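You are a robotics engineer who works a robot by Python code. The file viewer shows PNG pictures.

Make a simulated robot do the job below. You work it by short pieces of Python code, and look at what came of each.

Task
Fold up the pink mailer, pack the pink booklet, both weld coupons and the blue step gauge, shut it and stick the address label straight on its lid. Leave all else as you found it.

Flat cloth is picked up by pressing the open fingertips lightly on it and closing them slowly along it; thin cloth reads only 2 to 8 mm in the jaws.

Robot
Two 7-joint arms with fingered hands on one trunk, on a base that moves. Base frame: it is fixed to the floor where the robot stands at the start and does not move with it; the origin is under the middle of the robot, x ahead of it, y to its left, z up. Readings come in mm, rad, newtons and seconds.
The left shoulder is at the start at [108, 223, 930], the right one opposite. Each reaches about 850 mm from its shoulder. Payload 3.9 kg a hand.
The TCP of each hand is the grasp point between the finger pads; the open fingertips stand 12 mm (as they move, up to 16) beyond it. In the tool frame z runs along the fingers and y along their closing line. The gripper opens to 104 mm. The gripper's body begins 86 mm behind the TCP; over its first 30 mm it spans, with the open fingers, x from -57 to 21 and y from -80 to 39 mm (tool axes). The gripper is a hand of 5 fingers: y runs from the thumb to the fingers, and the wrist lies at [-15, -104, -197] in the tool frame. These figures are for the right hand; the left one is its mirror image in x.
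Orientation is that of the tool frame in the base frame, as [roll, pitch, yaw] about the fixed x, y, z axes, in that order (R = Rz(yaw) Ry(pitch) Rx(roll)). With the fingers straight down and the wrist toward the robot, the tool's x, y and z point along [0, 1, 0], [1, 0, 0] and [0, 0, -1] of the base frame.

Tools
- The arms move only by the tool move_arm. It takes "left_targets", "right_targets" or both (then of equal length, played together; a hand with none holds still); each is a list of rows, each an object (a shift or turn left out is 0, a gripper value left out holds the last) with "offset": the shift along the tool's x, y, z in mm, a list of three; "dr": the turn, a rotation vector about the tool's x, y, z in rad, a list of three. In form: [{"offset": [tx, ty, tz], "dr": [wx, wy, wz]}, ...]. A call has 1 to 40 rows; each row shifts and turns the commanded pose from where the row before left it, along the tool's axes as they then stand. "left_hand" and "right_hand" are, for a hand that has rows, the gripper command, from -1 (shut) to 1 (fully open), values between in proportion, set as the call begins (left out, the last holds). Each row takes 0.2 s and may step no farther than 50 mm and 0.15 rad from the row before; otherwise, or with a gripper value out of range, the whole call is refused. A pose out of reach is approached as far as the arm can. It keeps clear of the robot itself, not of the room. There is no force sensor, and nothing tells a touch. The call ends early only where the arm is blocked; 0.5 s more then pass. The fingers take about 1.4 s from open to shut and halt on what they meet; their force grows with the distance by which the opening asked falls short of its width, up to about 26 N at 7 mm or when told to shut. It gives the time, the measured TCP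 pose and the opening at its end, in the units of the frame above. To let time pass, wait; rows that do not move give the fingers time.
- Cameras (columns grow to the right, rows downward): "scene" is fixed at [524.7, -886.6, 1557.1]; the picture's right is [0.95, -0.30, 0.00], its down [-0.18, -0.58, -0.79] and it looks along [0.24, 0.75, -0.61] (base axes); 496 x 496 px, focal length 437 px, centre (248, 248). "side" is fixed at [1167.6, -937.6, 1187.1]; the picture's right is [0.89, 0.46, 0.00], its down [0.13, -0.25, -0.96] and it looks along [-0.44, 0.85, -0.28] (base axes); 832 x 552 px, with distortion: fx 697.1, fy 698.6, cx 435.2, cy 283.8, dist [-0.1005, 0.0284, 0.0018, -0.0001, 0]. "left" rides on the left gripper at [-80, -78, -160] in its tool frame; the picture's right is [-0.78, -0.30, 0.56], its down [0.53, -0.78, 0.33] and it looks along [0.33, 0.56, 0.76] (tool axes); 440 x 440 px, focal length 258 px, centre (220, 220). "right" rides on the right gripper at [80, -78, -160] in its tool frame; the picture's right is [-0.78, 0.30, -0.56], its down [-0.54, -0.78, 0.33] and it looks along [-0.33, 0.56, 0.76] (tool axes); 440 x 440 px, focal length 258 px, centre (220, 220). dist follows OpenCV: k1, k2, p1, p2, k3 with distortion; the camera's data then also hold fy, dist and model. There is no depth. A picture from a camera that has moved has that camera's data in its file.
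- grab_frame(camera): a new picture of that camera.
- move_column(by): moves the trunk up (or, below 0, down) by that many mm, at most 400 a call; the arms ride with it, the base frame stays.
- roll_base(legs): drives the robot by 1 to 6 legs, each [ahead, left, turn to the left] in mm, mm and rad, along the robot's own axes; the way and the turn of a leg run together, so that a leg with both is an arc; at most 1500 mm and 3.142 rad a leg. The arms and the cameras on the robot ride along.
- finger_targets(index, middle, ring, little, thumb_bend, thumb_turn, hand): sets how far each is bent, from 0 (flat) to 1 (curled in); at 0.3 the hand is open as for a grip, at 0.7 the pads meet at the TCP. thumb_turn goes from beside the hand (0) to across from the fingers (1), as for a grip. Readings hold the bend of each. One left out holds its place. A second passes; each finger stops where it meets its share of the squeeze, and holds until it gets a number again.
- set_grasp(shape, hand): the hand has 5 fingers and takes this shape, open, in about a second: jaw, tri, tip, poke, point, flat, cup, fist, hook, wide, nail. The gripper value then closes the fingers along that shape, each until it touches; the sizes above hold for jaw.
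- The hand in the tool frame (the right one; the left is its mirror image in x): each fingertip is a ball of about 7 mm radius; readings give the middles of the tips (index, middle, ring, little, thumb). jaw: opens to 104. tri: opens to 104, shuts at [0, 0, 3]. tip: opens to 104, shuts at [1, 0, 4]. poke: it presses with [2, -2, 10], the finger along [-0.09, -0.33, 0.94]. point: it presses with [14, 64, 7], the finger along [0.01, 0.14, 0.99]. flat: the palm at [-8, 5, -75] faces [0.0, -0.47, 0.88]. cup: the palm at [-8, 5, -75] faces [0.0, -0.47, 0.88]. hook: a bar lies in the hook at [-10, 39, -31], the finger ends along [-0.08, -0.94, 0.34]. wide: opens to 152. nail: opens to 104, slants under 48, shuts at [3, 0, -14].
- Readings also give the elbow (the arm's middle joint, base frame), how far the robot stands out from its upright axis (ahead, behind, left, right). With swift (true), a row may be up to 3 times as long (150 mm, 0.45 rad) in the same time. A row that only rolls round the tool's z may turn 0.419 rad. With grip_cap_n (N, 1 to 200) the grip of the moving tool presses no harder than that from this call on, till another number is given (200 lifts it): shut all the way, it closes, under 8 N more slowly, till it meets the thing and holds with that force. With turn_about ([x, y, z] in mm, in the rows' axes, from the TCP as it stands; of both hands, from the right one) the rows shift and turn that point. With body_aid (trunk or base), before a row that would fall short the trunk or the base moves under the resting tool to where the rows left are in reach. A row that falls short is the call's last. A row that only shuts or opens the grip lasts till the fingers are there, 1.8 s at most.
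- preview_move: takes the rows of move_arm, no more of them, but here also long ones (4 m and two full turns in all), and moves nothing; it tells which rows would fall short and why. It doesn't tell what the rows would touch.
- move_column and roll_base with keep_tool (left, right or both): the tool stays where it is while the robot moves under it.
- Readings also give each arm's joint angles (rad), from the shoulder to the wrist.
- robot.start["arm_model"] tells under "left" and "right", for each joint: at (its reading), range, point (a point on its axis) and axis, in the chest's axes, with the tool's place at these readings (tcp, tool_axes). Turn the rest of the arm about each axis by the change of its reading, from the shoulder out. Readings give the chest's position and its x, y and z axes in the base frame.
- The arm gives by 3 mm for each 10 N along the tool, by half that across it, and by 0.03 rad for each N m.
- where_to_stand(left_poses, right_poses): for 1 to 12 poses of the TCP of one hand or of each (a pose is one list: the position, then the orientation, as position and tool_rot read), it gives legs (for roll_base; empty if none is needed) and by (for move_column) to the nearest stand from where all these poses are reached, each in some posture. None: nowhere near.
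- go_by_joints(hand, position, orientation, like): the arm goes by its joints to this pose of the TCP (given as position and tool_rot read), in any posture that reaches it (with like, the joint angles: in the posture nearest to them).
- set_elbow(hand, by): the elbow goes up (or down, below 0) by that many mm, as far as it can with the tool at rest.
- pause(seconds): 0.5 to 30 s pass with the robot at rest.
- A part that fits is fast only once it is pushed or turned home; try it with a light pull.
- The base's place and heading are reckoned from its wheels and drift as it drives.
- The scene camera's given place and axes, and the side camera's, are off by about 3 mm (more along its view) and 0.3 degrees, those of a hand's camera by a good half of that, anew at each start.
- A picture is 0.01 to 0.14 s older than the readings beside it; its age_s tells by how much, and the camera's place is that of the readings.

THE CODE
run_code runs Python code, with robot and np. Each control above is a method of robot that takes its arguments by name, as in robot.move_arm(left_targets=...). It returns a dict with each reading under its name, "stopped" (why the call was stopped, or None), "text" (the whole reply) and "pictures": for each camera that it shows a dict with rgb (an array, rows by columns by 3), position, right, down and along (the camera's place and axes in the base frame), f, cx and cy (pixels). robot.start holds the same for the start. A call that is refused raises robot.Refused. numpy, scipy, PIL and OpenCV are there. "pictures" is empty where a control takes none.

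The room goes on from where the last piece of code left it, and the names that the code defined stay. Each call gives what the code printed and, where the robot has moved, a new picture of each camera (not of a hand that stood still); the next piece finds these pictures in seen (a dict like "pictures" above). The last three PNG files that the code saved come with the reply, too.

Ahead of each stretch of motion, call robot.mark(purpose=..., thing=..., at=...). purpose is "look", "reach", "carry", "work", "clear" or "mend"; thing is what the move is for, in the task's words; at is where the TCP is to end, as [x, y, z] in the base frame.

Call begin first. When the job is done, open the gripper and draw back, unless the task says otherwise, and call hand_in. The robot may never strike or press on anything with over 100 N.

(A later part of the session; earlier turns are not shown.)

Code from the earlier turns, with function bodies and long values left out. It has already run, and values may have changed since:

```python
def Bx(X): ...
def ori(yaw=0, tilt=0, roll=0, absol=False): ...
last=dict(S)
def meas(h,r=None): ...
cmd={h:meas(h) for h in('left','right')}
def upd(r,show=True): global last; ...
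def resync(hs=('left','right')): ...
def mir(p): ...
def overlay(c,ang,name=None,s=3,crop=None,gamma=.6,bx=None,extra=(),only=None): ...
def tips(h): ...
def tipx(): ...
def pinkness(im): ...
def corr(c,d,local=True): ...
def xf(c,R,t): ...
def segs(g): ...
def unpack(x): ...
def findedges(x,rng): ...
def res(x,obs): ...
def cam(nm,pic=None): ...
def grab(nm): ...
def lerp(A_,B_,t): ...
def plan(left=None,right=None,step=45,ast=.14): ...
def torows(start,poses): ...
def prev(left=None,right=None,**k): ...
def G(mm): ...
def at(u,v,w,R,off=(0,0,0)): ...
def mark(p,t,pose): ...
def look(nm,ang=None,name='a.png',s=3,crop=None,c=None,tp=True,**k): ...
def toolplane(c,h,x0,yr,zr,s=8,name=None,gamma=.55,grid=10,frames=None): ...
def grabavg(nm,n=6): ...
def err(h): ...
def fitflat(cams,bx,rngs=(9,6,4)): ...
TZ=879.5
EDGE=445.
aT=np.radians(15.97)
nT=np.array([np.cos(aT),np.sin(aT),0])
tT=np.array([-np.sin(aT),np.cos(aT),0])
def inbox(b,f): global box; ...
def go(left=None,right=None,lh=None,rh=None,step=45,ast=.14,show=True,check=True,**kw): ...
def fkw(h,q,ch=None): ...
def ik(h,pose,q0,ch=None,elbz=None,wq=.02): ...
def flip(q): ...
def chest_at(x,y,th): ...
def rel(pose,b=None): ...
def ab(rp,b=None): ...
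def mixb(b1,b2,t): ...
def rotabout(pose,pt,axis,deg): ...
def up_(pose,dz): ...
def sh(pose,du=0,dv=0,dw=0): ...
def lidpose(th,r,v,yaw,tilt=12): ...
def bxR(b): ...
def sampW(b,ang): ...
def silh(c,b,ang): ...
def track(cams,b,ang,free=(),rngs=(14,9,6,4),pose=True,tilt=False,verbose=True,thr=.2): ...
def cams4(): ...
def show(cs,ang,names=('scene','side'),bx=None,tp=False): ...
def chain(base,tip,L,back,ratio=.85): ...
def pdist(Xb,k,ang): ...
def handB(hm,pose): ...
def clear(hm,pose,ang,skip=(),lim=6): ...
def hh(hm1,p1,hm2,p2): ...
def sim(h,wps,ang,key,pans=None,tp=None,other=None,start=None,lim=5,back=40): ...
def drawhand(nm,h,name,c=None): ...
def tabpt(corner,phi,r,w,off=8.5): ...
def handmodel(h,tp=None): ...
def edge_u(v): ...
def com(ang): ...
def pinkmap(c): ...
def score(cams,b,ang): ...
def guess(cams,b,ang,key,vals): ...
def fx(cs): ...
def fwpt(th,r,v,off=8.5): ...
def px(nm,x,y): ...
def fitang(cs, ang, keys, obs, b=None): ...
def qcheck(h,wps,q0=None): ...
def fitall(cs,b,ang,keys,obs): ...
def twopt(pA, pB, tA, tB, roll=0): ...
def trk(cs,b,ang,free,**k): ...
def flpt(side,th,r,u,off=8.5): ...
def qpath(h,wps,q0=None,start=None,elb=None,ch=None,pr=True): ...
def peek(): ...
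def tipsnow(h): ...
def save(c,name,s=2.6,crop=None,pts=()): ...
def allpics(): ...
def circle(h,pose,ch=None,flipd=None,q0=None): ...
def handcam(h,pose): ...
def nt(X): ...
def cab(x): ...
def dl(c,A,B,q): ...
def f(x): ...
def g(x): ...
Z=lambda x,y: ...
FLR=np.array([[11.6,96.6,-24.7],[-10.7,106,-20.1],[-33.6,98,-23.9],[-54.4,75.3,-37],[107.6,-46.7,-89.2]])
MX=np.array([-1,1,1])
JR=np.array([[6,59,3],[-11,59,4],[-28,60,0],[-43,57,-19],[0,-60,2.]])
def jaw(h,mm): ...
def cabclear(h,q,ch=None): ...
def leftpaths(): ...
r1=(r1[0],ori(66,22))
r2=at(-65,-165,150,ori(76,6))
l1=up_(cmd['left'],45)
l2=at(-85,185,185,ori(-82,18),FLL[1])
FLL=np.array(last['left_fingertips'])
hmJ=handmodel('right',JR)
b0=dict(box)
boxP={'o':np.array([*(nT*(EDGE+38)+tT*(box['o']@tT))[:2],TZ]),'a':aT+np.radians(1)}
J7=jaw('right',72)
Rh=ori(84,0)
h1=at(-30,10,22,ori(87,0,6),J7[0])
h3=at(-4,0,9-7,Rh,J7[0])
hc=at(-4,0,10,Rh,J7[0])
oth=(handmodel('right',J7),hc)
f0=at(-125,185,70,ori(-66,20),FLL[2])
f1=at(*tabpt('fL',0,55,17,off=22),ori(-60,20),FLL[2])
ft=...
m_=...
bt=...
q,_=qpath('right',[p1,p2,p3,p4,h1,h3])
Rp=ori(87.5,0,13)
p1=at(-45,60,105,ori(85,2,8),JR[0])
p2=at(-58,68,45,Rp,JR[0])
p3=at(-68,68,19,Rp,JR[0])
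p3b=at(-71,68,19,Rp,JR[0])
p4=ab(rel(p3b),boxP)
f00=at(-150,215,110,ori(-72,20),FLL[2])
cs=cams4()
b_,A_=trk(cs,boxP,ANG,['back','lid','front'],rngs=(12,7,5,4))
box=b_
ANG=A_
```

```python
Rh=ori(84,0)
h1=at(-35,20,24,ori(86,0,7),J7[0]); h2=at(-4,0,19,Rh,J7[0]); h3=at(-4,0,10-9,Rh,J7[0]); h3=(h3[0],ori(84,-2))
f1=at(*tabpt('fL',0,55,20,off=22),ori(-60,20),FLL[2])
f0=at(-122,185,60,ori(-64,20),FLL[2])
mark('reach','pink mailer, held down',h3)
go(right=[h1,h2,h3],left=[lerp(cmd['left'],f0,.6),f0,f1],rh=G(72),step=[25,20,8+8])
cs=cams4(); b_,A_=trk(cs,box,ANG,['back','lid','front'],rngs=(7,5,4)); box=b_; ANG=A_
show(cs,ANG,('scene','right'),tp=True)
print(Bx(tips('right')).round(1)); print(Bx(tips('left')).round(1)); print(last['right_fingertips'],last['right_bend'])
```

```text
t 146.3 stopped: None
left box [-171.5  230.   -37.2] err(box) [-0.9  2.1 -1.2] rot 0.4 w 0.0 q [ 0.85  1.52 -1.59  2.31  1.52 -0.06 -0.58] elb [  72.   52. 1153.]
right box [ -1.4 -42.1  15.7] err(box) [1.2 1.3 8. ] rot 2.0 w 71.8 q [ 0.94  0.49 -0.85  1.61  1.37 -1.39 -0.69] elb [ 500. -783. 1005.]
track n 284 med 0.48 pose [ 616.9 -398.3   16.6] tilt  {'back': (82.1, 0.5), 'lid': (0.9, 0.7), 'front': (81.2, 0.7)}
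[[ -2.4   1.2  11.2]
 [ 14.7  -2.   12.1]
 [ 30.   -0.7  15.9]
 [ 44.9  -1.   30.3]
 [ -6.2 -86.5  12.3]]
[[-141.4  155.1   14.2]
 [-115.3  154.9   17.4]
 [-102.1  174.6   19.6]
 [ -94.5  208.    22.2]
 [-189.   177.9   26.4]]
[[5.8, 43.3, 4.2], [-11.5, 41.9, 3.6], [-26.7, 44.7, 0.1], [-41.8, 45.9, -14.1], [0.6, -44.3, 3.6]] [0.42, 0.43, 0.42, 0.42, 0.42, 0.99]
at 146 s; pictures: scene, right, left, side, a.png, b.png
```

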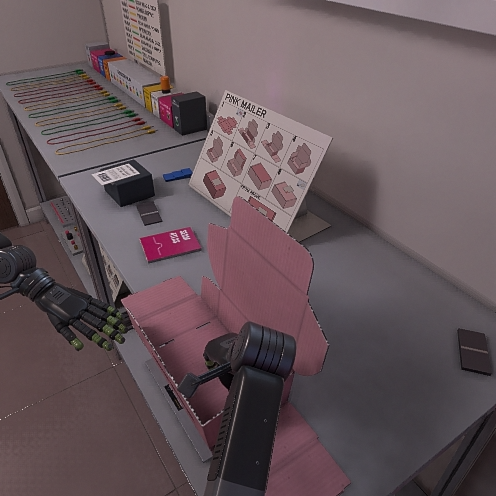

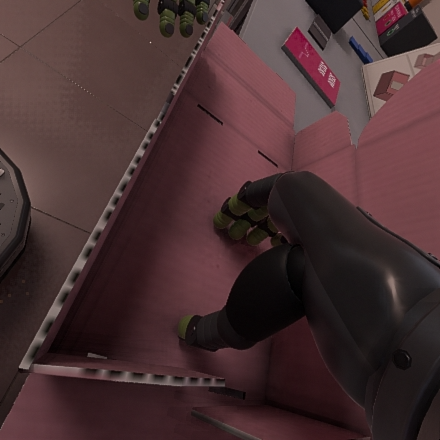

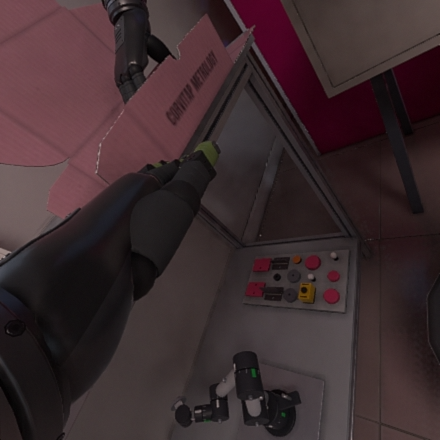

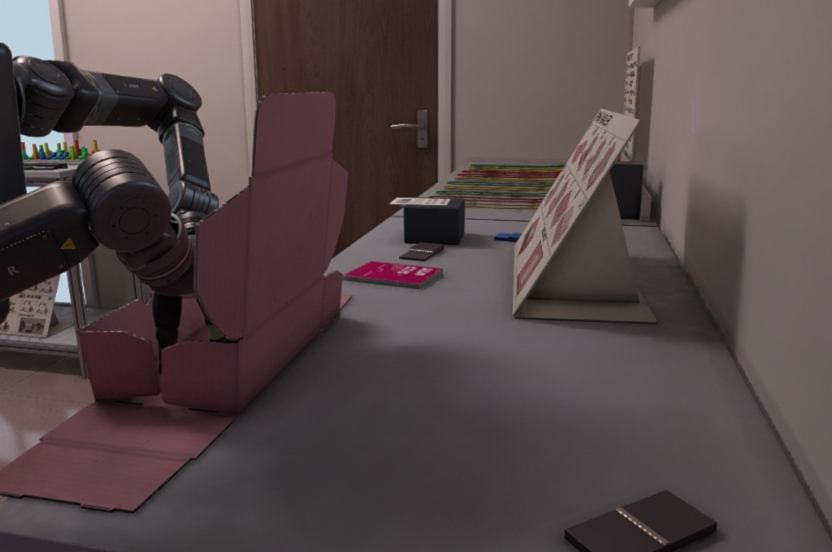

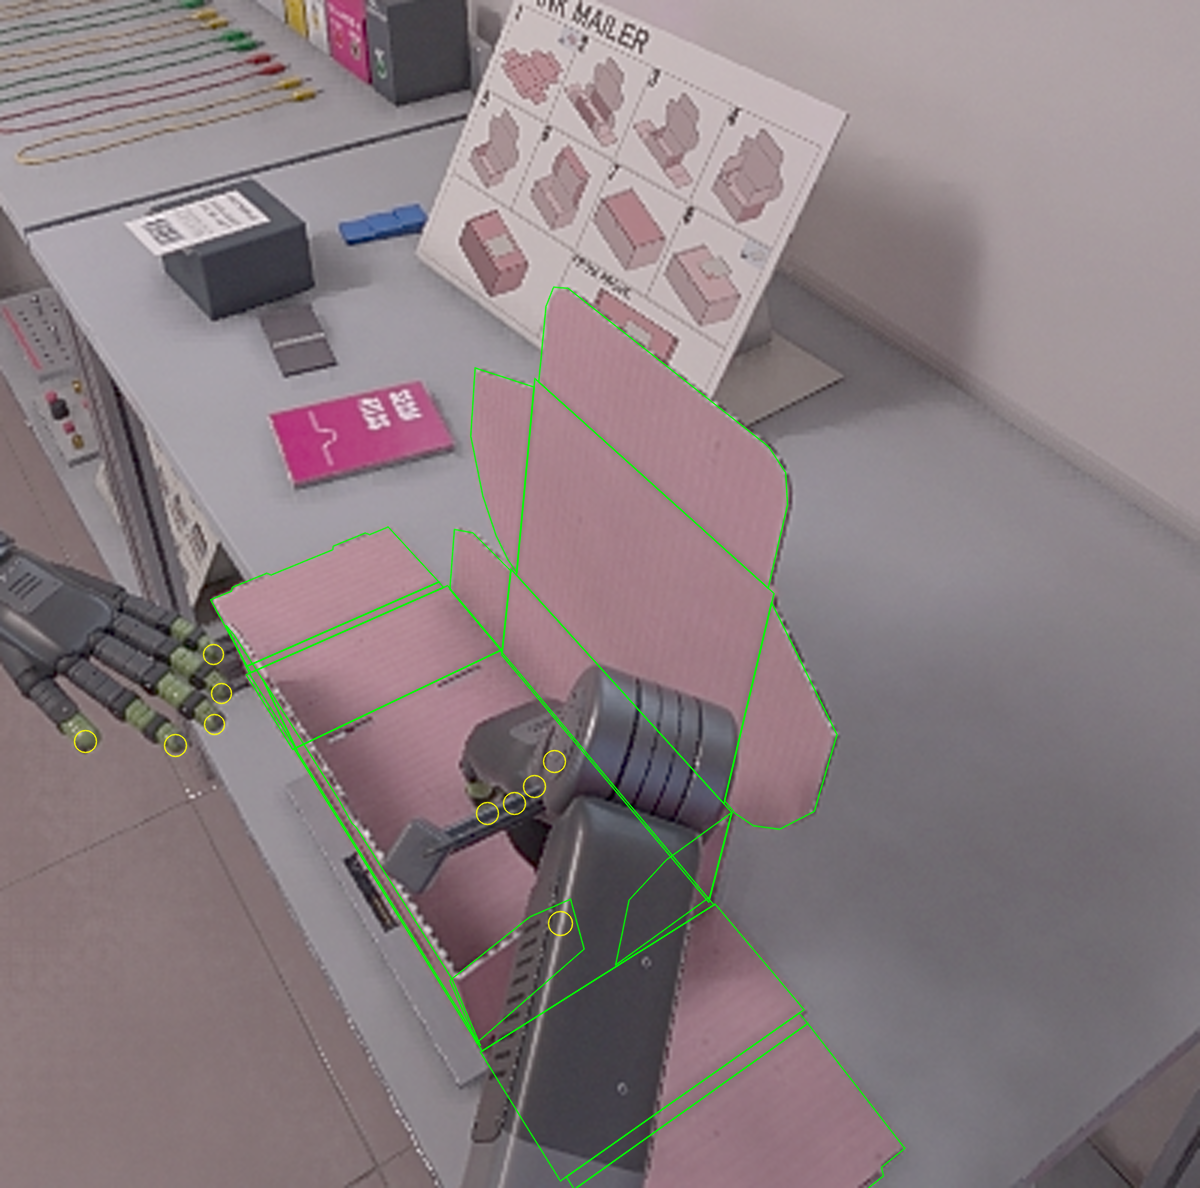

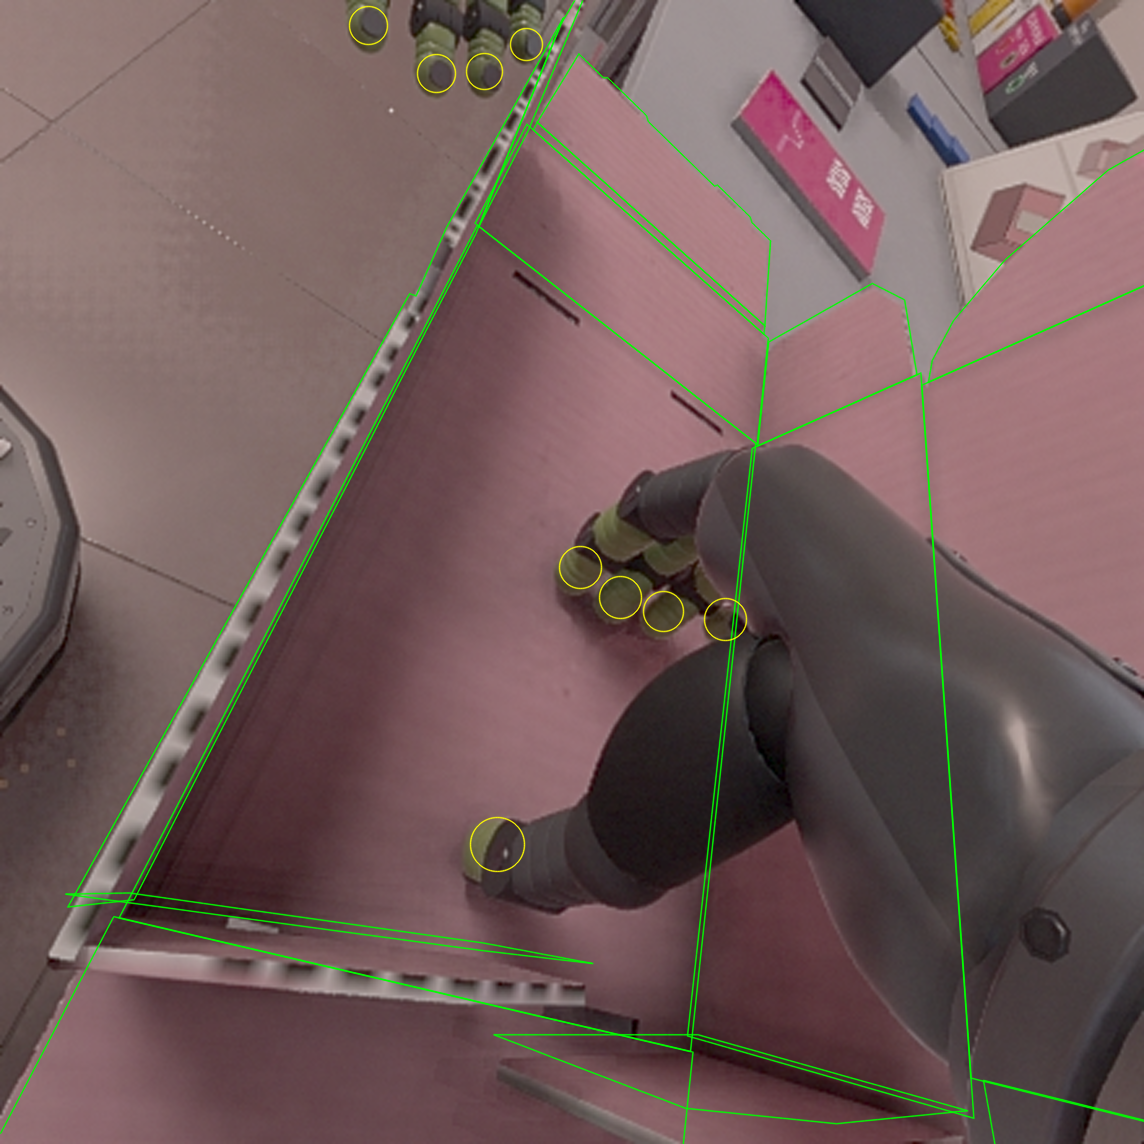

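```python
ft=[at(*tabpt('fL',ph,r,18),ori(y,t),FLL[o]) for ph,r,y,t,o in((5,55,-58,18,2),(25,58,-58,15,2),(45,58,-62,14,1),(65,56,-70,14,1),(85,54,-78,14,1),(105,48,-86,14,0),(120,48,-90,14,0),(132,48,-90,14,0))]
mark('work','front-left corner tab',ft[-1])
go(left=ft,step=24)
cs=cams4(); b_,A_=trk(cs,box,{**ANG,'ftL':131},['back','lid','front'],rngs=(7,5,4)); box=b_; ANG=A_
show(cs,ANG,('scene','right'),tp=True)
print(Bx(tips('left')).round(1))
```

```text
t 149.2 stopped: None
left box [-26.6 180.2 -30.3] err(box) [-2.   1.3 -1. ] rot 0.3 w 0.0 q [ 1.09  0.96 -1.36  1.65  2.1  -0.88 -1.23] elb [ 238.   23. 1082.]
right box [ -1.4 -44.7  15.6] err(box) [ 0.9 -0.9  7.9] rot 2.0 w 72.3 q [ 0.95  0.49 -0.85  1.61  1.38 -1.4  -0.69] elb [ 498. -782. 1005.]
track n 274 med 0.52 pose [ 616.8 -398.1   16.7] tilt  {'back': (81.8, 0.5), 'lid': (1.4, 0.7), 'front': (80.3, 0.7)}
[[-37.5  93.6  12.7]
 [-16.3  81.3  15.2]
 [  5.9  90.6  16.9]
 [ 29.3 117.   22.7]
 [-67.7 137.3  28.8]]
at 149 s; pictures: scene, left, side, a.png, b.png
```

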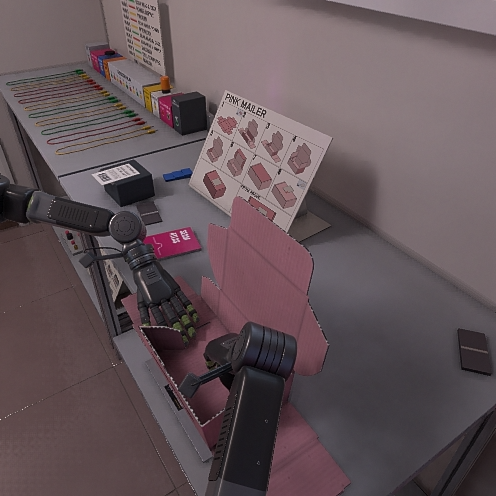

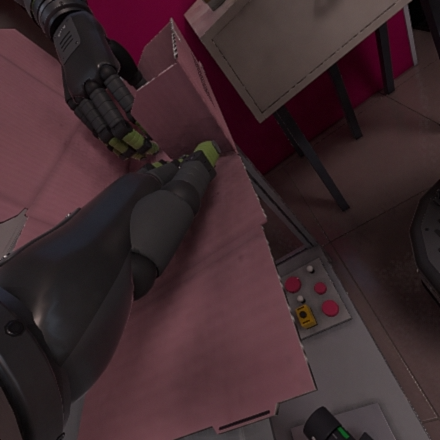

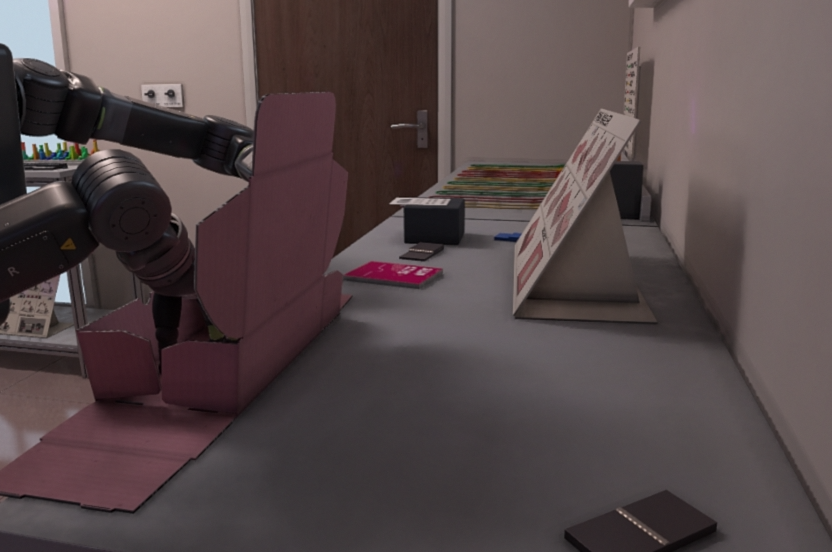

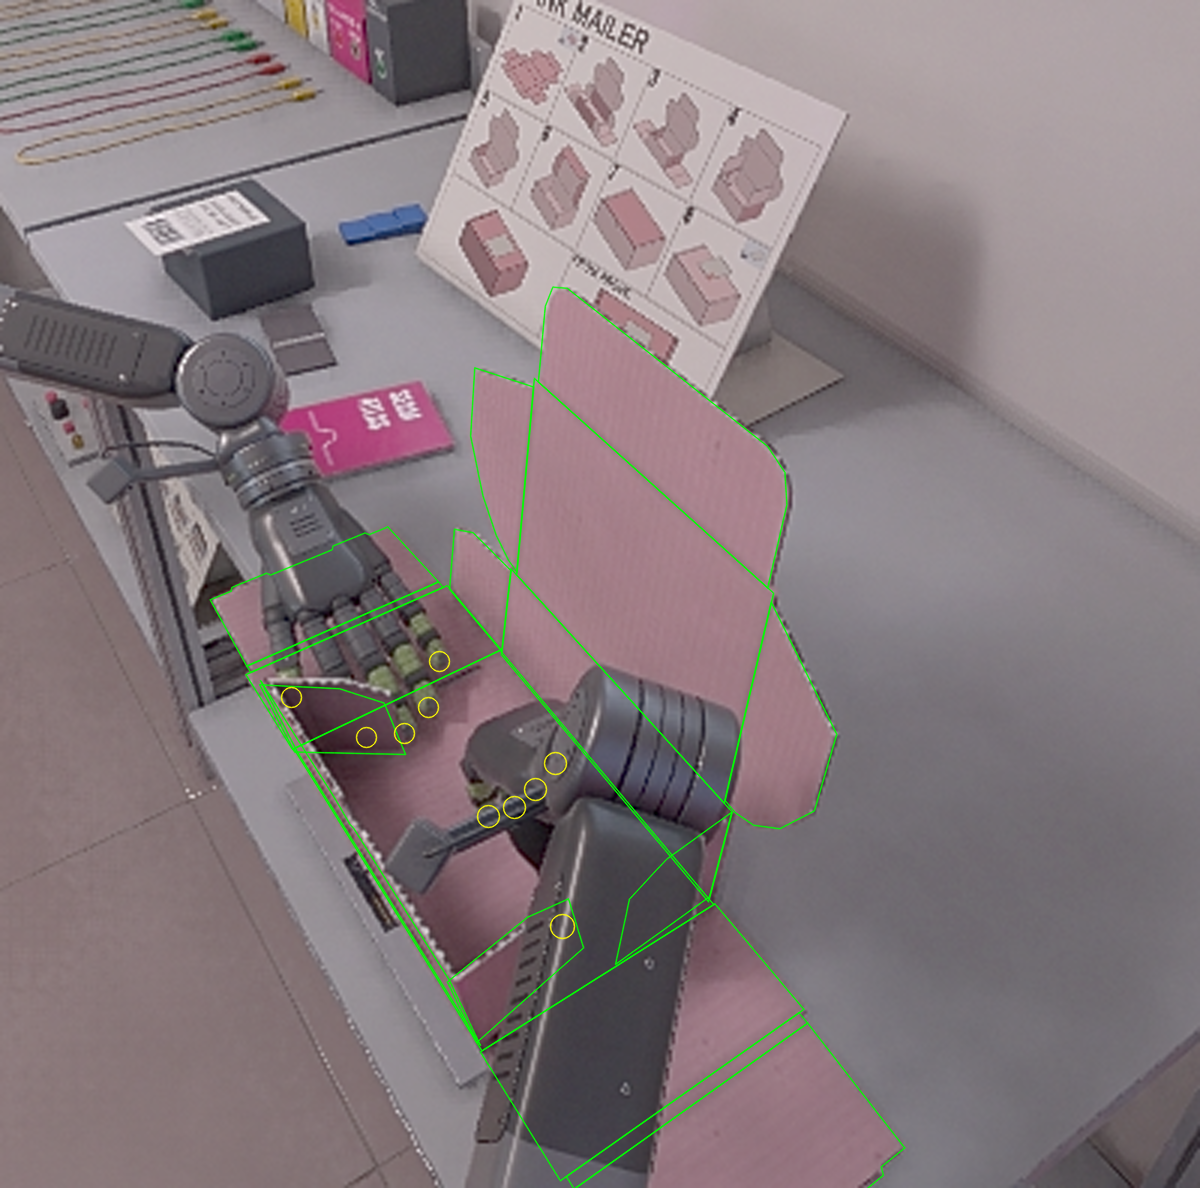

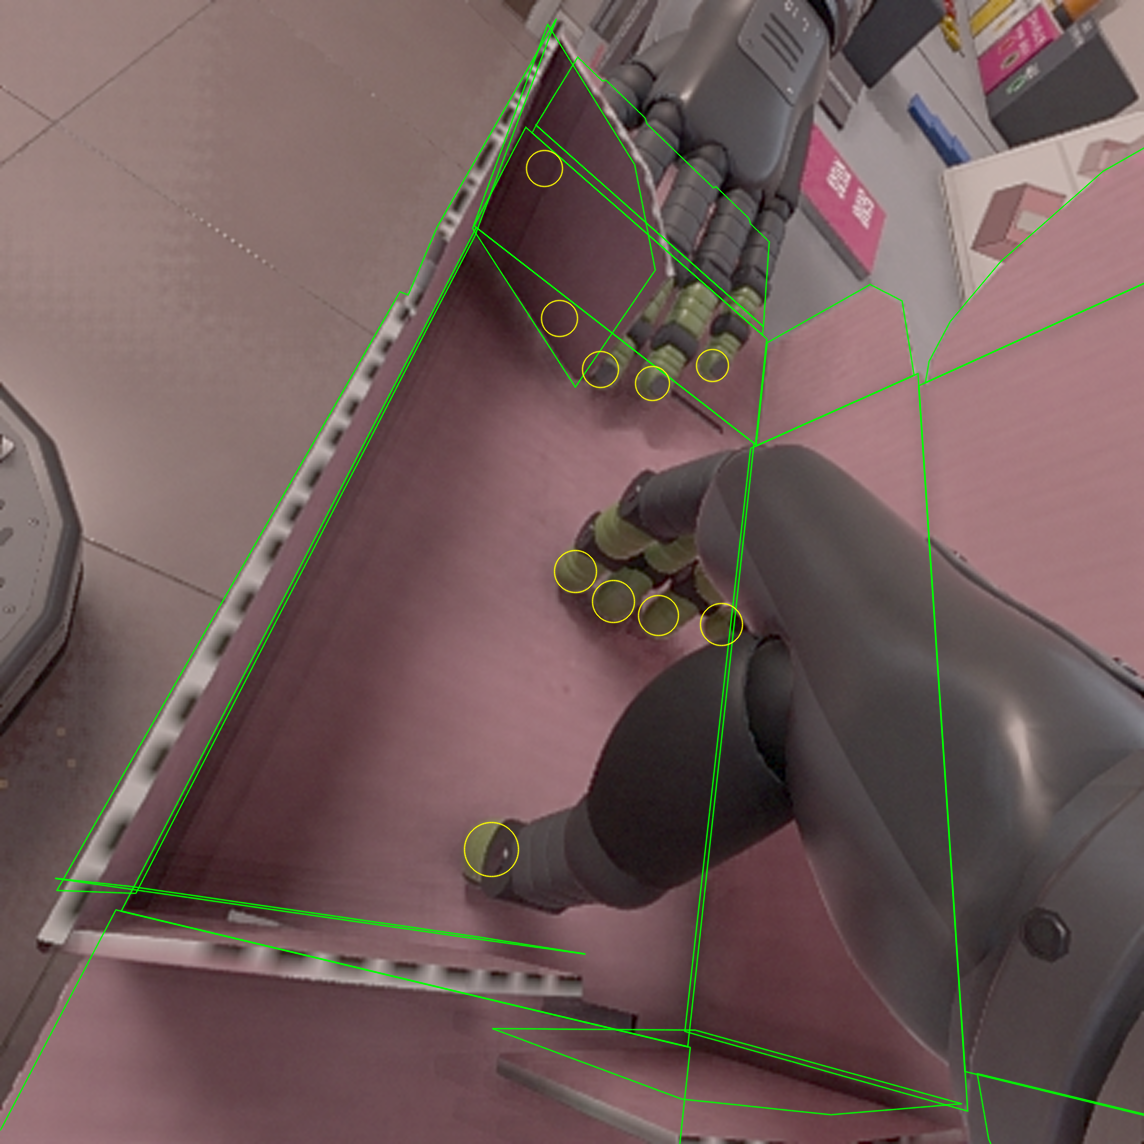

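```python
oth=(handmodel('right'),meas('right'))
m_=[at(-14,150,22,ori(-88,14),FLL[1]),at(40,215,25,ori(-86,14),FLL[1]),at(102,212,23,ori(-86,14),FLL[0]),at(101,175,19,ori(-88,14),FLL[0])]
bt=[at(*tabpt('bL',ph,r,18),ori(y,14),FLL[o]) for ph,r,y,o in((5,55,-88,0),(25,55,-86,0),(45,55,-82,0),(65,55,-76,1),(85,55,-68,1),(105,54,-62,1),(120,54,-60,1),(131,54,-58,1))]
A1_={**ANG,'ftL':90}
sim('left',m_,A1_,None,tp=FLL); sim('left',bt,A1_,'btL',tp=FLL,start=m_[-1],other=oth)
```

```text
0 None None None {'ftL': (-9.7, 'middle2')} 
1 None None None {} 
2 None None None {} 
3 None None None {} 
0 btL 8.5 (np.float64(0.6), 'btL', 'index2') {} (157, 'middle3', 'ring2')
1 btL 27.0 (np.float64(0.2), 'btL', 'index3') {} (149, 'middle3', 'ring2')
2 btL 46.5 (np.float64(0.3), 'btL', 'index3') {} (137, 'middle3', 'ring2')
3 btL 68.0 (np.float64(0.1), 'btL', 'index3') {} (124, 'middle3', 'middle2')
4 btL 85.0 (np.float64(0.1), 'btL', 'middle3') {} (106, 'middle3', 'middle2')
5 btL 104.5 (np.float64(0.3), 'btL', 'middle3') {'ftL': (-7.1, 'index3')} (86, 'index3', 'middle2')
6 btL 119.0 (np.float64(0.3), 'btL', 'middle3') {'ftL': (-8.6, 'thumb3')} (71, 'index3', 'middle2')
7 btL 129.5 (np.float64(0.1), 'btL', 'middle3') {'ftL': (-10.5, 'index1')} (60, 'index3', 'middle2')
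at 149 s; pictures: none, as the robot has not moved
```

```python
bt[-1]=at(*tabpt('bL',134,54,18),ori(-59,14),FLL[1])
mark('reach','back-left corner tab',m_[-1])
go(left=m_,step=[30,45,40,25],show=False)
mark('work','back-left corner tab',bt[-1])
go(left=bt,step=24)
cs=cams4(); b_,A_=trk(cs,box,{**ANG,'ftL':110,'btL':131},['back','lid','front'],rngs=(7,5,4)); box=b_; ANG=A_
show(cs,ANG,('scene','right'),tp=True)
print(Bx(tips('left')).round(1))
```

```text
t 155.5 stopped: None
left box [-29.4 165.5 -28.3] err(box) [-2.5  1.4 -1.2] rot 0.2 w 96.2 q [ 1.16  1.08 -1.56  1.98  1.26 -0.42 -0.06] elb [ 209.   39. 1105.]
right box [ -1.7 -45.   15.7] err(box) [ 0.6 -1.1  8. ] rot 1.7 w 72.2 q [ 0.94  0.49 -0.85  1.6   1.38 -1.4  -0.7 ] elb [ 498. -784. 1006.]
track n 276 med 0.68 pose [ 616.9 -397.9   16.7] tilt  {'back': (88.4, 0.5), 'lid': (1.0, 0.7), 'front': (78.0, 0.8)}
[[  4.4  84.9  19.2]
 [ 30.8  86.8  15.5]
 [ 44.2 105.   18.5]
 [ 50.8 139.6  24.3]
 [-41.1 107.4  30.7]]
at 156 s; pictures: scene, left, side, a.png, b.png
```

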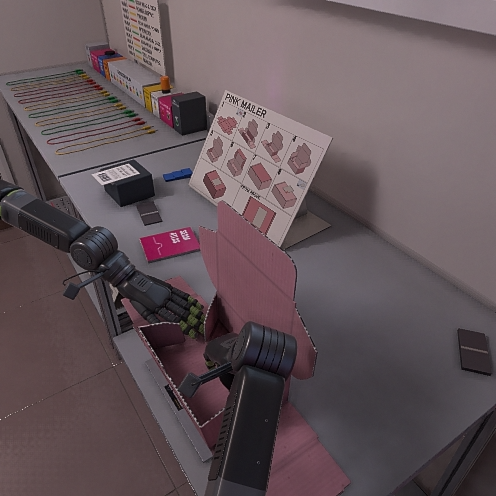

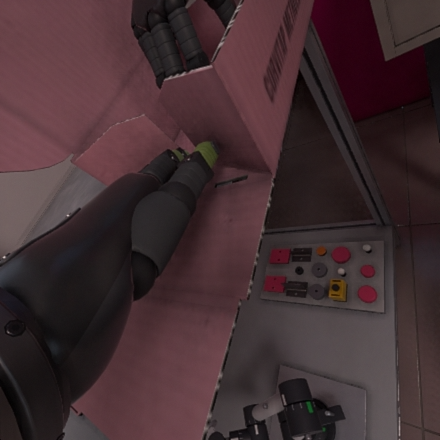

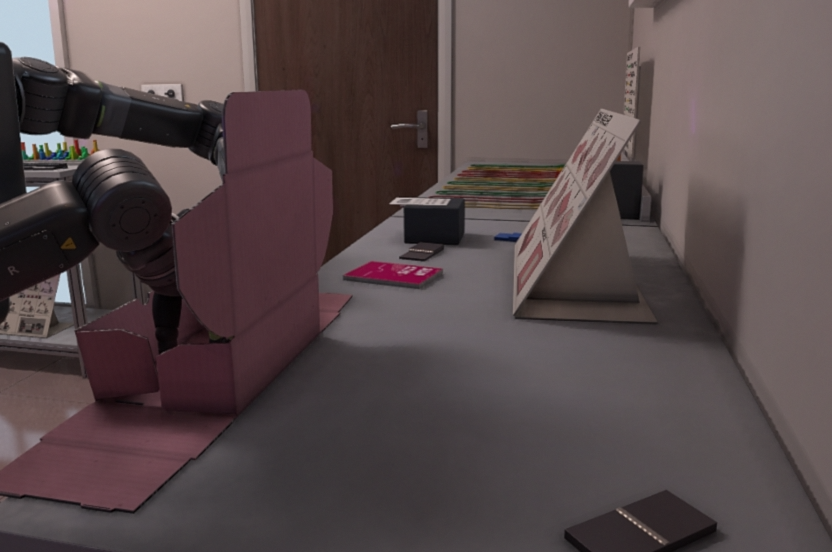

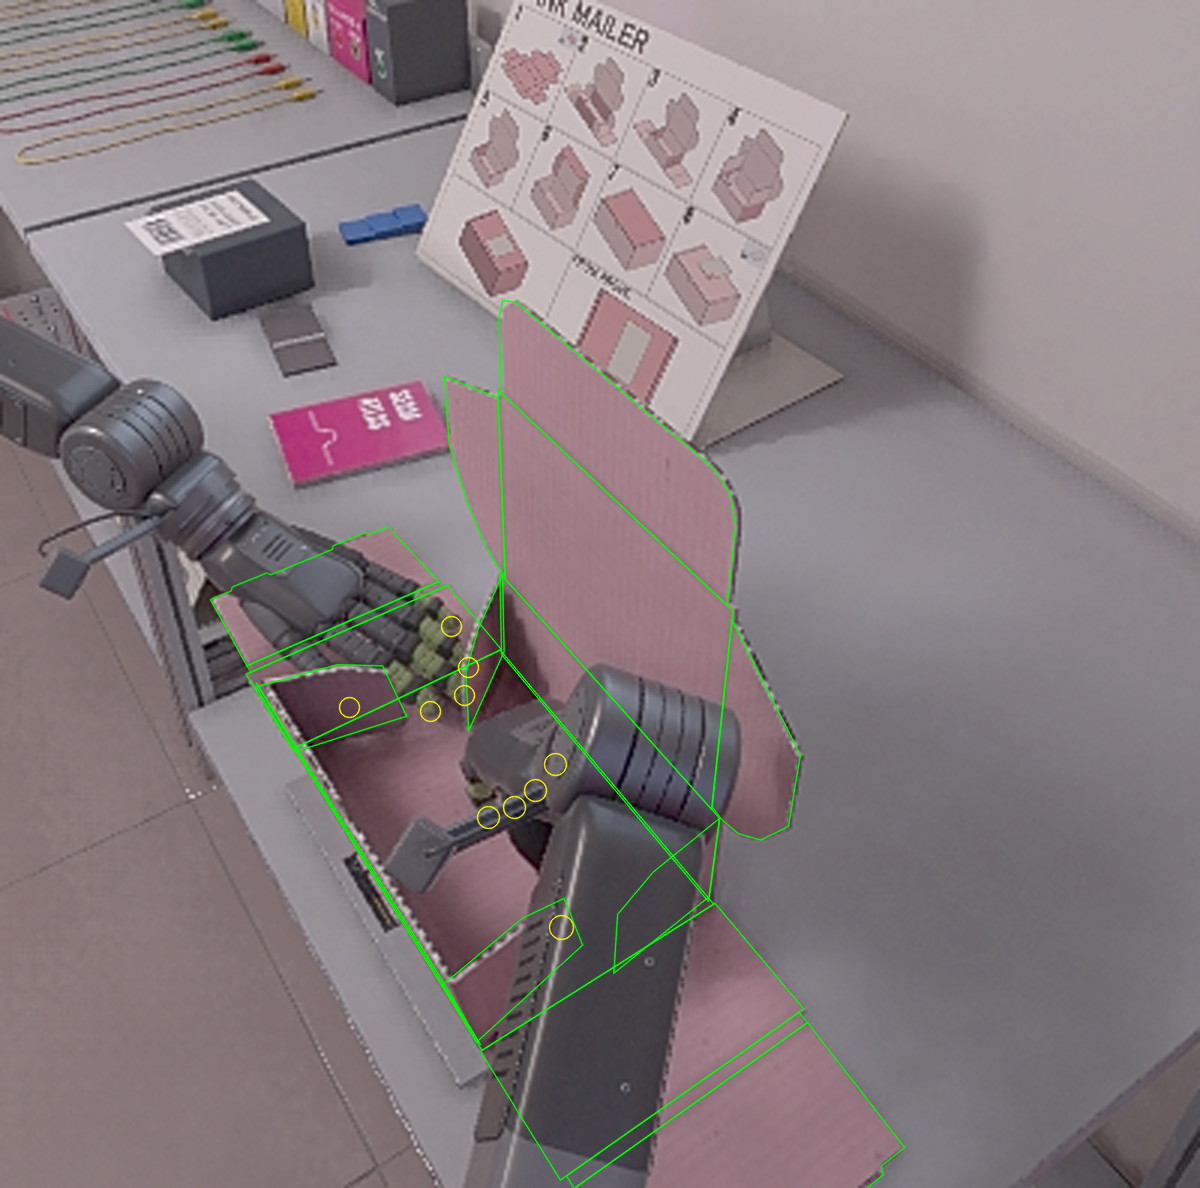

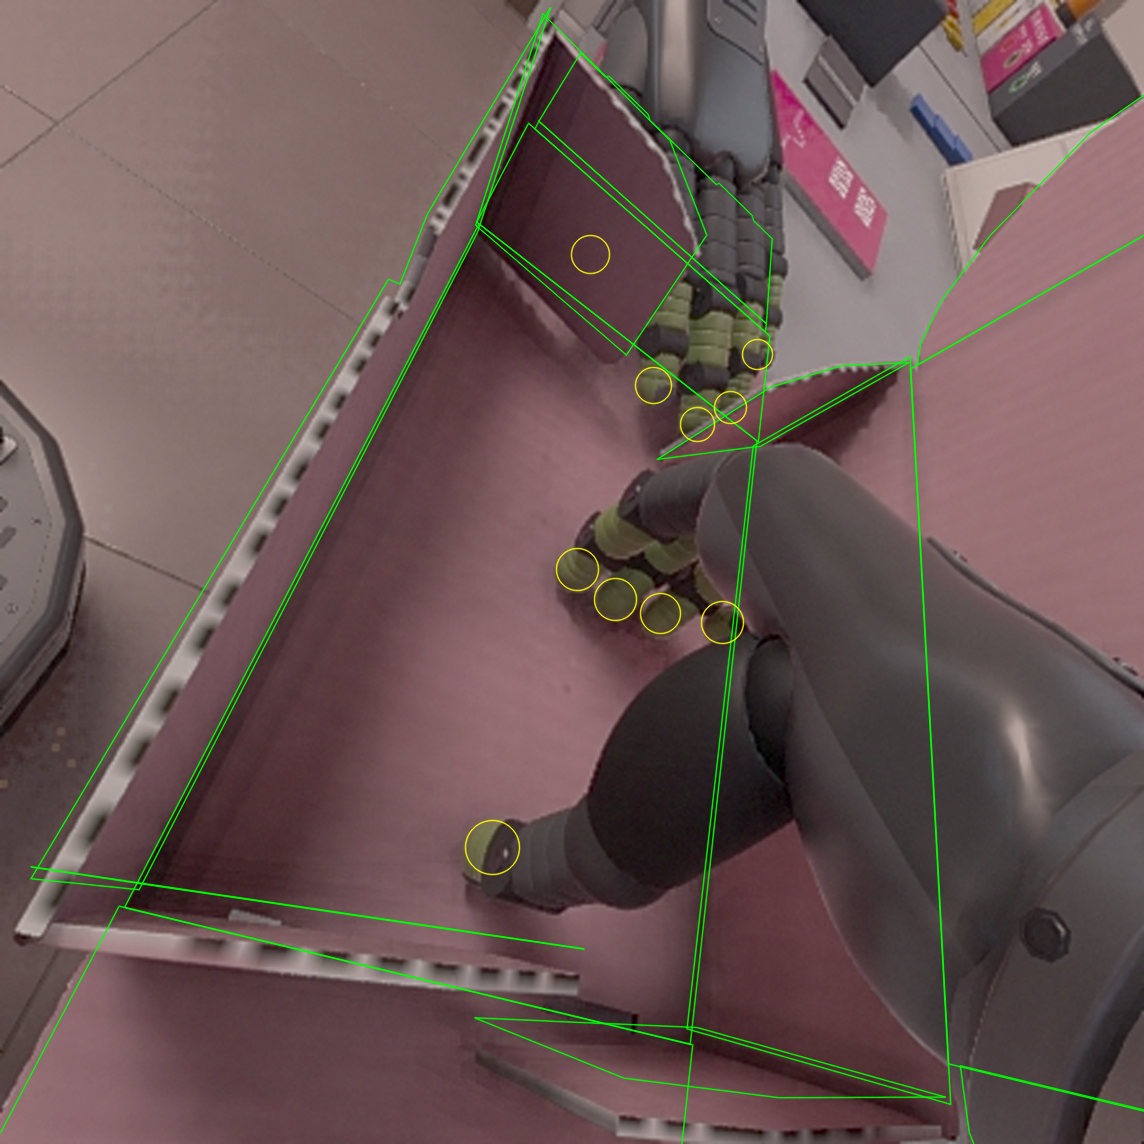

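```python
A1_={**ANG,'ftL':90,'btL':90,'front':80}
n1=at(-15,165,24,ori(-60,16),FLL[1]); n2=at(-95,160,50,ori(-60,24),FLL[3]); n2b=at(-108,135,58,ori(-60,26),FLL[3]); n3=at(-104,100,60,ori(-60,26),FLL[3]); n4=at(-82.5,98,60,ori(-60,26),FLL[3]); n5=at(-120,190,50,ori(-52,38),FLL[3])
sim('left',[n1,n2,n2b,n3],A1_,None,tp=FLL); sim('left',[n4],A1_,'front',tp=FLL,start=n3,back=3); sim('left',[n5],{**A1_,'front':89},None,tp=FLL,start=n4)
J5=jaw('left',54); print(J5)
c1=at(-112,238,20,ori(-42,50),J5[1]); c2=at(-98,238,-26,ori(-30,62),J5[1]); c3=at(-59,238,-26,ori(-28,62),J5[1])
lift=[at(*flpt('L',th,r,u),ori(y,t),J5[1]) for th,r,u,y,t in((0,118,-59,-28,62),(15,118,-56,-32,61),(30,118,-48,-43,58),(45,118,-34,-58,55),(60,118,-15,-75,53),(75,118,0,-88,52))]
A2_={**A1_,'front':89}
sim('left',[c1,c2,c3],A2_,None,tp=J5,start=n5,lim=12); sim('left',lift,A2_,'outL',pans=['outL','rimL','inL'],tp=J5,start=c3,lim=12)
roll=[at(-12,130.5,w,ori(-90,t),J5[4]) for w,t in((56,54),(50,32),(30,10))]
for p in roll: print(Bx(J5@p[1].T+p[0]).round(0)[[1,4]], clear(handmodel('left',J5),p,{**A2_,'outL':90,'rimL':90,'inL':90},lim=15), hh(handmodel('left',J5),p,*oth))
_=qpath('left',[n1,n2,n2b,n3,n4,n5,c1,c2,c3]+lift+roll)
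```

```text
0 None None None {'ftL': (-9.8, 'index2'), 'btL': (-9.3, 'middle2')} 
1 None None None {'front': (-0.7, 'middle3'), 'ftL': (-0.7, 'middle3')} 
2 None None None {} 
3 None None None {} 
0 front 93.5 (np.float64(0.4), 'front', 'little3') {} 
0 None None None {'front': (-0.1, 'little3'), 'ftL': (3.5, 'little3')} 
[[ -6.          34.           7.47485207]
 [ 11.          34.           7.99408284]
 [ 27.51923077  35.           3.99408284]
 [ 42.51923077  34.40384615 -11.64053254]
 [ -0.         -35.           6.47485207]]
0 None None None {} 
1 None None None {} 
2 None None None {'inL': (-7.9, 'ring2'), 'table': (11.1, 'ring3')} 
0 outL 13.5 (np.float64(0.1), 'inL', 'middle2') {'table': (11.1, 'ring3')} 
1 outL 27.5 (np.float64(0.7), 'inL', 'middle1') {'table': (10.4, 'ring3')} 
2 outL 40.0 (np.float64(0.8), 'inL', 'middle1') {} 
3 outL 51.5 (np.float64(0.8), 'inL', 'index2') {} 
4 outL 63.5 (np.float64(0.7), 'inL', 'middle2') {} 
5 outL 76.5 (np.float64(0.9), 'inL', 'middle2') {} 
[[ -1.  89. 111.]
 [-12. 131.  56.]] {'ftL': (3.5, 'thumb3'), 'btL': (11.3, 'thumb3'), 'outL': (0.0, 'thumb3'), 'rimL': (12.7, 'thumb3'), 'inL': (7.0, 'thumb3')} (81, 'middle3', 'middle1')
[[ -1.  71.  85.]
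 [-12. 131.  50.]] {'ftL': (3.5, 'thumb3'), 'btL': (11.2, 'thumb3'), 'outL': (0.0, 'thumb3'), 'rimL': (9.7, 'thumb2'), 'inL': (7.0, 'thumb3')} (52, 'middle3', 'middle1')
[[ -1.  62.  40.]
 [-12. 131.  30.]] {'ftL': (3.1, 'thumb2'), 'btL': (10.5, 'thumb2'), 'outL': (-0.4, 'thumb2'), 'rimL': (-0.2, 'thumb2'), 'inL': (6.1, 'thumb1')} (25, 'ring2', 'middle1')
0 [ 1.12  1.35 -1.6   2.05  1.83 -0.33 -0.72] elb [ 126.   54. 1135.] j4 0.47 e0
1 [ 0.99  1.42 -1.71  2.38  0.1  -0.13  0.88] elb [  99.   54. 1137.] j4 0.13 e0
2 [ 0.97  1.36 -1.73  2.43 -0.22 -0.23  1.17] elb [ 113.   53. 1125.] j4 0.08 e0
3 [ 0.98  1.23 -1.72  2.45 -0.12 -0.37  1.1 ] elb [ 149.   47. 1102.] j4 0.07 e0
4 [ 1.01  1.2  -1.69  2.39 -0.01 -0.34  1.03] elb [ 160.   46. 1100.] j4 0.12 e0
5 [ 0.83  1.43 -1.87  2.33 -1.64 -0.48  2.42] elb [  87.   52. 1129.] j4 0.18 e0
6 [ 0.82  1.5  -1.87  2.19 -1.88 -0.78  2.75] elb [  69.   51. 1145.] j7 0.25 e0
7 [ 0.69  1.18 -1.96  1.95 -1.74 -1.27  2.54] elb [ 130.   36. 1061.] j7 0.46 e0
8 [ 0.73  1.14 -1.92  1.91 -1.66 -1.23  2.55] elb [ 145.   33. 1057.] j7 0.45 e0
9 [ 0.75  1.18 -1.9   1.97 -1.65 -1.2   2.53] elb [ 137.   38. 1068.] j7 0.47 e0
10 [ 0.81  1.28 -1.87  2.05 -1.69 -1.06  2.59] elb [ 120.   46. 1095.] j7 0.41 e0
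11 [ 0.9   1.39 -1.78  2.07 -1.9  -0.8   2.89] elb [ 102.   52. 1124.] j7 0.12 e0
12 [ 1.73  1.27 -2.57  2.05 -1.92 -0.82  3.  ] elb [ 155.   56. 1175.] j7 0.00 e25
13 [ 1.8   1.15 -2.57  2.02 -1.94 -0.78  3.  ] elb [ 193.   49. 1191.] j3 0.00 e71
14 [ 1.84  1.01 -2.57  1.97 -1.95 -0.8   3.  ] elb [ 233.   37. 1205.] j3 0.00 e103
15 [ 1.83  0.81 -2.57  1.94 -1.85 -0.86  3.  ] elb [ 292.    8. 1215.] j7 0.00 e93
16 [ 2.03  0.74 -2.57  2.03 -1.68 -0.38  3.  ] elb [ 298.   -8. 1267.] j7 0.00 e82
17 [ 2.05  0.52 -2.52  1.69  0.08  0.52  1.42] elb [ 346.  -58. 1288.] j3 0.05 e68
at 156 s; pictures: none, as the robot has not moved
```

```python
n1=at(-10,168,25,ori(-64,16),FLL[1])
mark('clear','back-left corner tab',n1)
go(left=[n1],step=30,show=False)
r=robot.set_elbow(hand='left',by=-150); upd(r); print(r['text'][-300:])
n2=at(-95,172,50,ori(-62,26),FLL[3]); n2b=at(-110,140,58,ori(-62,30),FLL[3]); n3=at(-104,100,60,ori(-62,30),FLL[3]); n4=at(-82.5,98,60,ori(-62,30),FLL[3]); n5=at(-125,195,50,ori(-54,40),FLL[3])
_=qpath('left',[n2,n2b,n3,n4,n5,c1,c2,c3]+lift+roll)
cs=cams4(); b_,A_=trk(cs,box,{**ANG,'ftL':90,'btL':90},['back','lid','front'],rngs=(7,5,4)); box=b_; ANG=A_
show(cs,ANG,('scene','right'),tp=True)
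```

```text
t 159.9 stopped: None
left box [-63.3 249.6 -24.9] err(box) [-1.4 -0.3 -1.4] rot 0.2 w 0.0 q [ 0.1   0.95 -0.21  1.97  1.55 -0.97 -0.78] elb [ 92.  -7. 986.]
right box [ -2.1 -45.2  15.8] err(box) [ 0.4 -1.1  8.1] rot 1.8 w 72.2 q [ 0.94  0.49 -0.85  1.6   1.38 -1.39 -0.7 ] elb [ 498. -783. 1007.]
right_elbow: [497.7, -783.1, 1006.6]
trunk travel left (down, up): [-295.0, 96.0]
robot x, y, heading: [156.6, -491.2, 0.237]
stands out: [531.0, 371.0, 567.0, 443.0]
chest position: [136.2, -496.3, 1180.3]
chest axes: [[0.9708, 0.2374, -0.0337], [-0.2375, 0.9714, -0.0001], [0.0327, 0.0081, 0.9994]]
0 [-0.34  1.15 -0.19  2.32  1.49 -0.44 -0.7 ] elb [  18.   10. 1044.] j4 0.19 e0
1 [-0.32  1.05 -0.27  2.37  1.31 -0.42 -0.6 ] elb [  15.   -7. 1015.] j4 0.14 e0
2 [-0.18  0.87 -0.37  2.38  1.05 -0.58 -0.41] elb [ 34. -40. 963.] j4 0.13 e0
3 [-0.11  0.82 -0.38  2.33  1.1  -0.63 -0.44] elb [ 51. -46. 950.] j4 0.18 e0
4 [-0.64  1.11 -0.17  2.28  2.86 -0.17 -2.24] elb [ -25.   -7. 1050.] j5 0.00 e0
5 [-0.73  0.87  0.11  2.19  2.86 -0.33 -2.2 ] elb [ -67.  -58. 1014.] j5 0.00 e0
6 [-0.6   0.44  0.02  1.95  2.86 -0.54 -2.5 ] elb [ -68. -172.  929.] j5 0.00 e0
7 [-0.48  0.42 -0.    1.9   2.82 -0.47 -2.46] elb [ -38. -171.  909.] j5 0.04 e0
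8 [-0.5   0.44  0.02  1.96  2.79 -0.43 -2.41] elb [ -42. -167.  913.] j5 0.07 e0
9 [-0.49  0.48  0.08  2.05  2.54 -0.41 -2.07] elb [ -40. -153.  918.] j5 0.32 e0
10 [-0.39  0.55  0.16  2.06  2.17 -0.57 -1.56] elb [ -14. -126.  917.] j4 0.45 e0
11 [-0.15  0.6   0.16  1.95  2.06 -0.88 -1.31] elb [ 48. -97. 911.] j4 0.56 e0
12 [ 0.19  0.56  0.07  1.72  2.03 -1.26 -1.22] elb [140. -85. 910.] j6 0.75 e0
13 [ 0.45  0.47 -0.01  1.5   2.   -1.52 -1.21] elb [219. -94. 921.] j6 0.49 e0
14 [ 0.47  0.36 -0.11  1.52  1.93 -1.43 -1.21] elb [ 238. -126.  910.] j6 0.57 e0
15 [ 0.57  0.31 -0.14  1.64  1.54 -1.58 -0.97] elb [ 269. -135.  921.] j6 0.43 e0
16 [ 0.65  0.2  -0.23  1.68  1.15 -1.78 -0.86] elb [ 302. -163.  929.] j6 0.22 e0
track n 272 med 0.67 pose [ 616.8 -397.7   16.6] tilt  {'back': (86.6, 0.5), 'lid': (0.9, 0.7), 'front': (77.7, 0.8)}
at 160 s; pictures: scene, left, side, a.png, b.png
```

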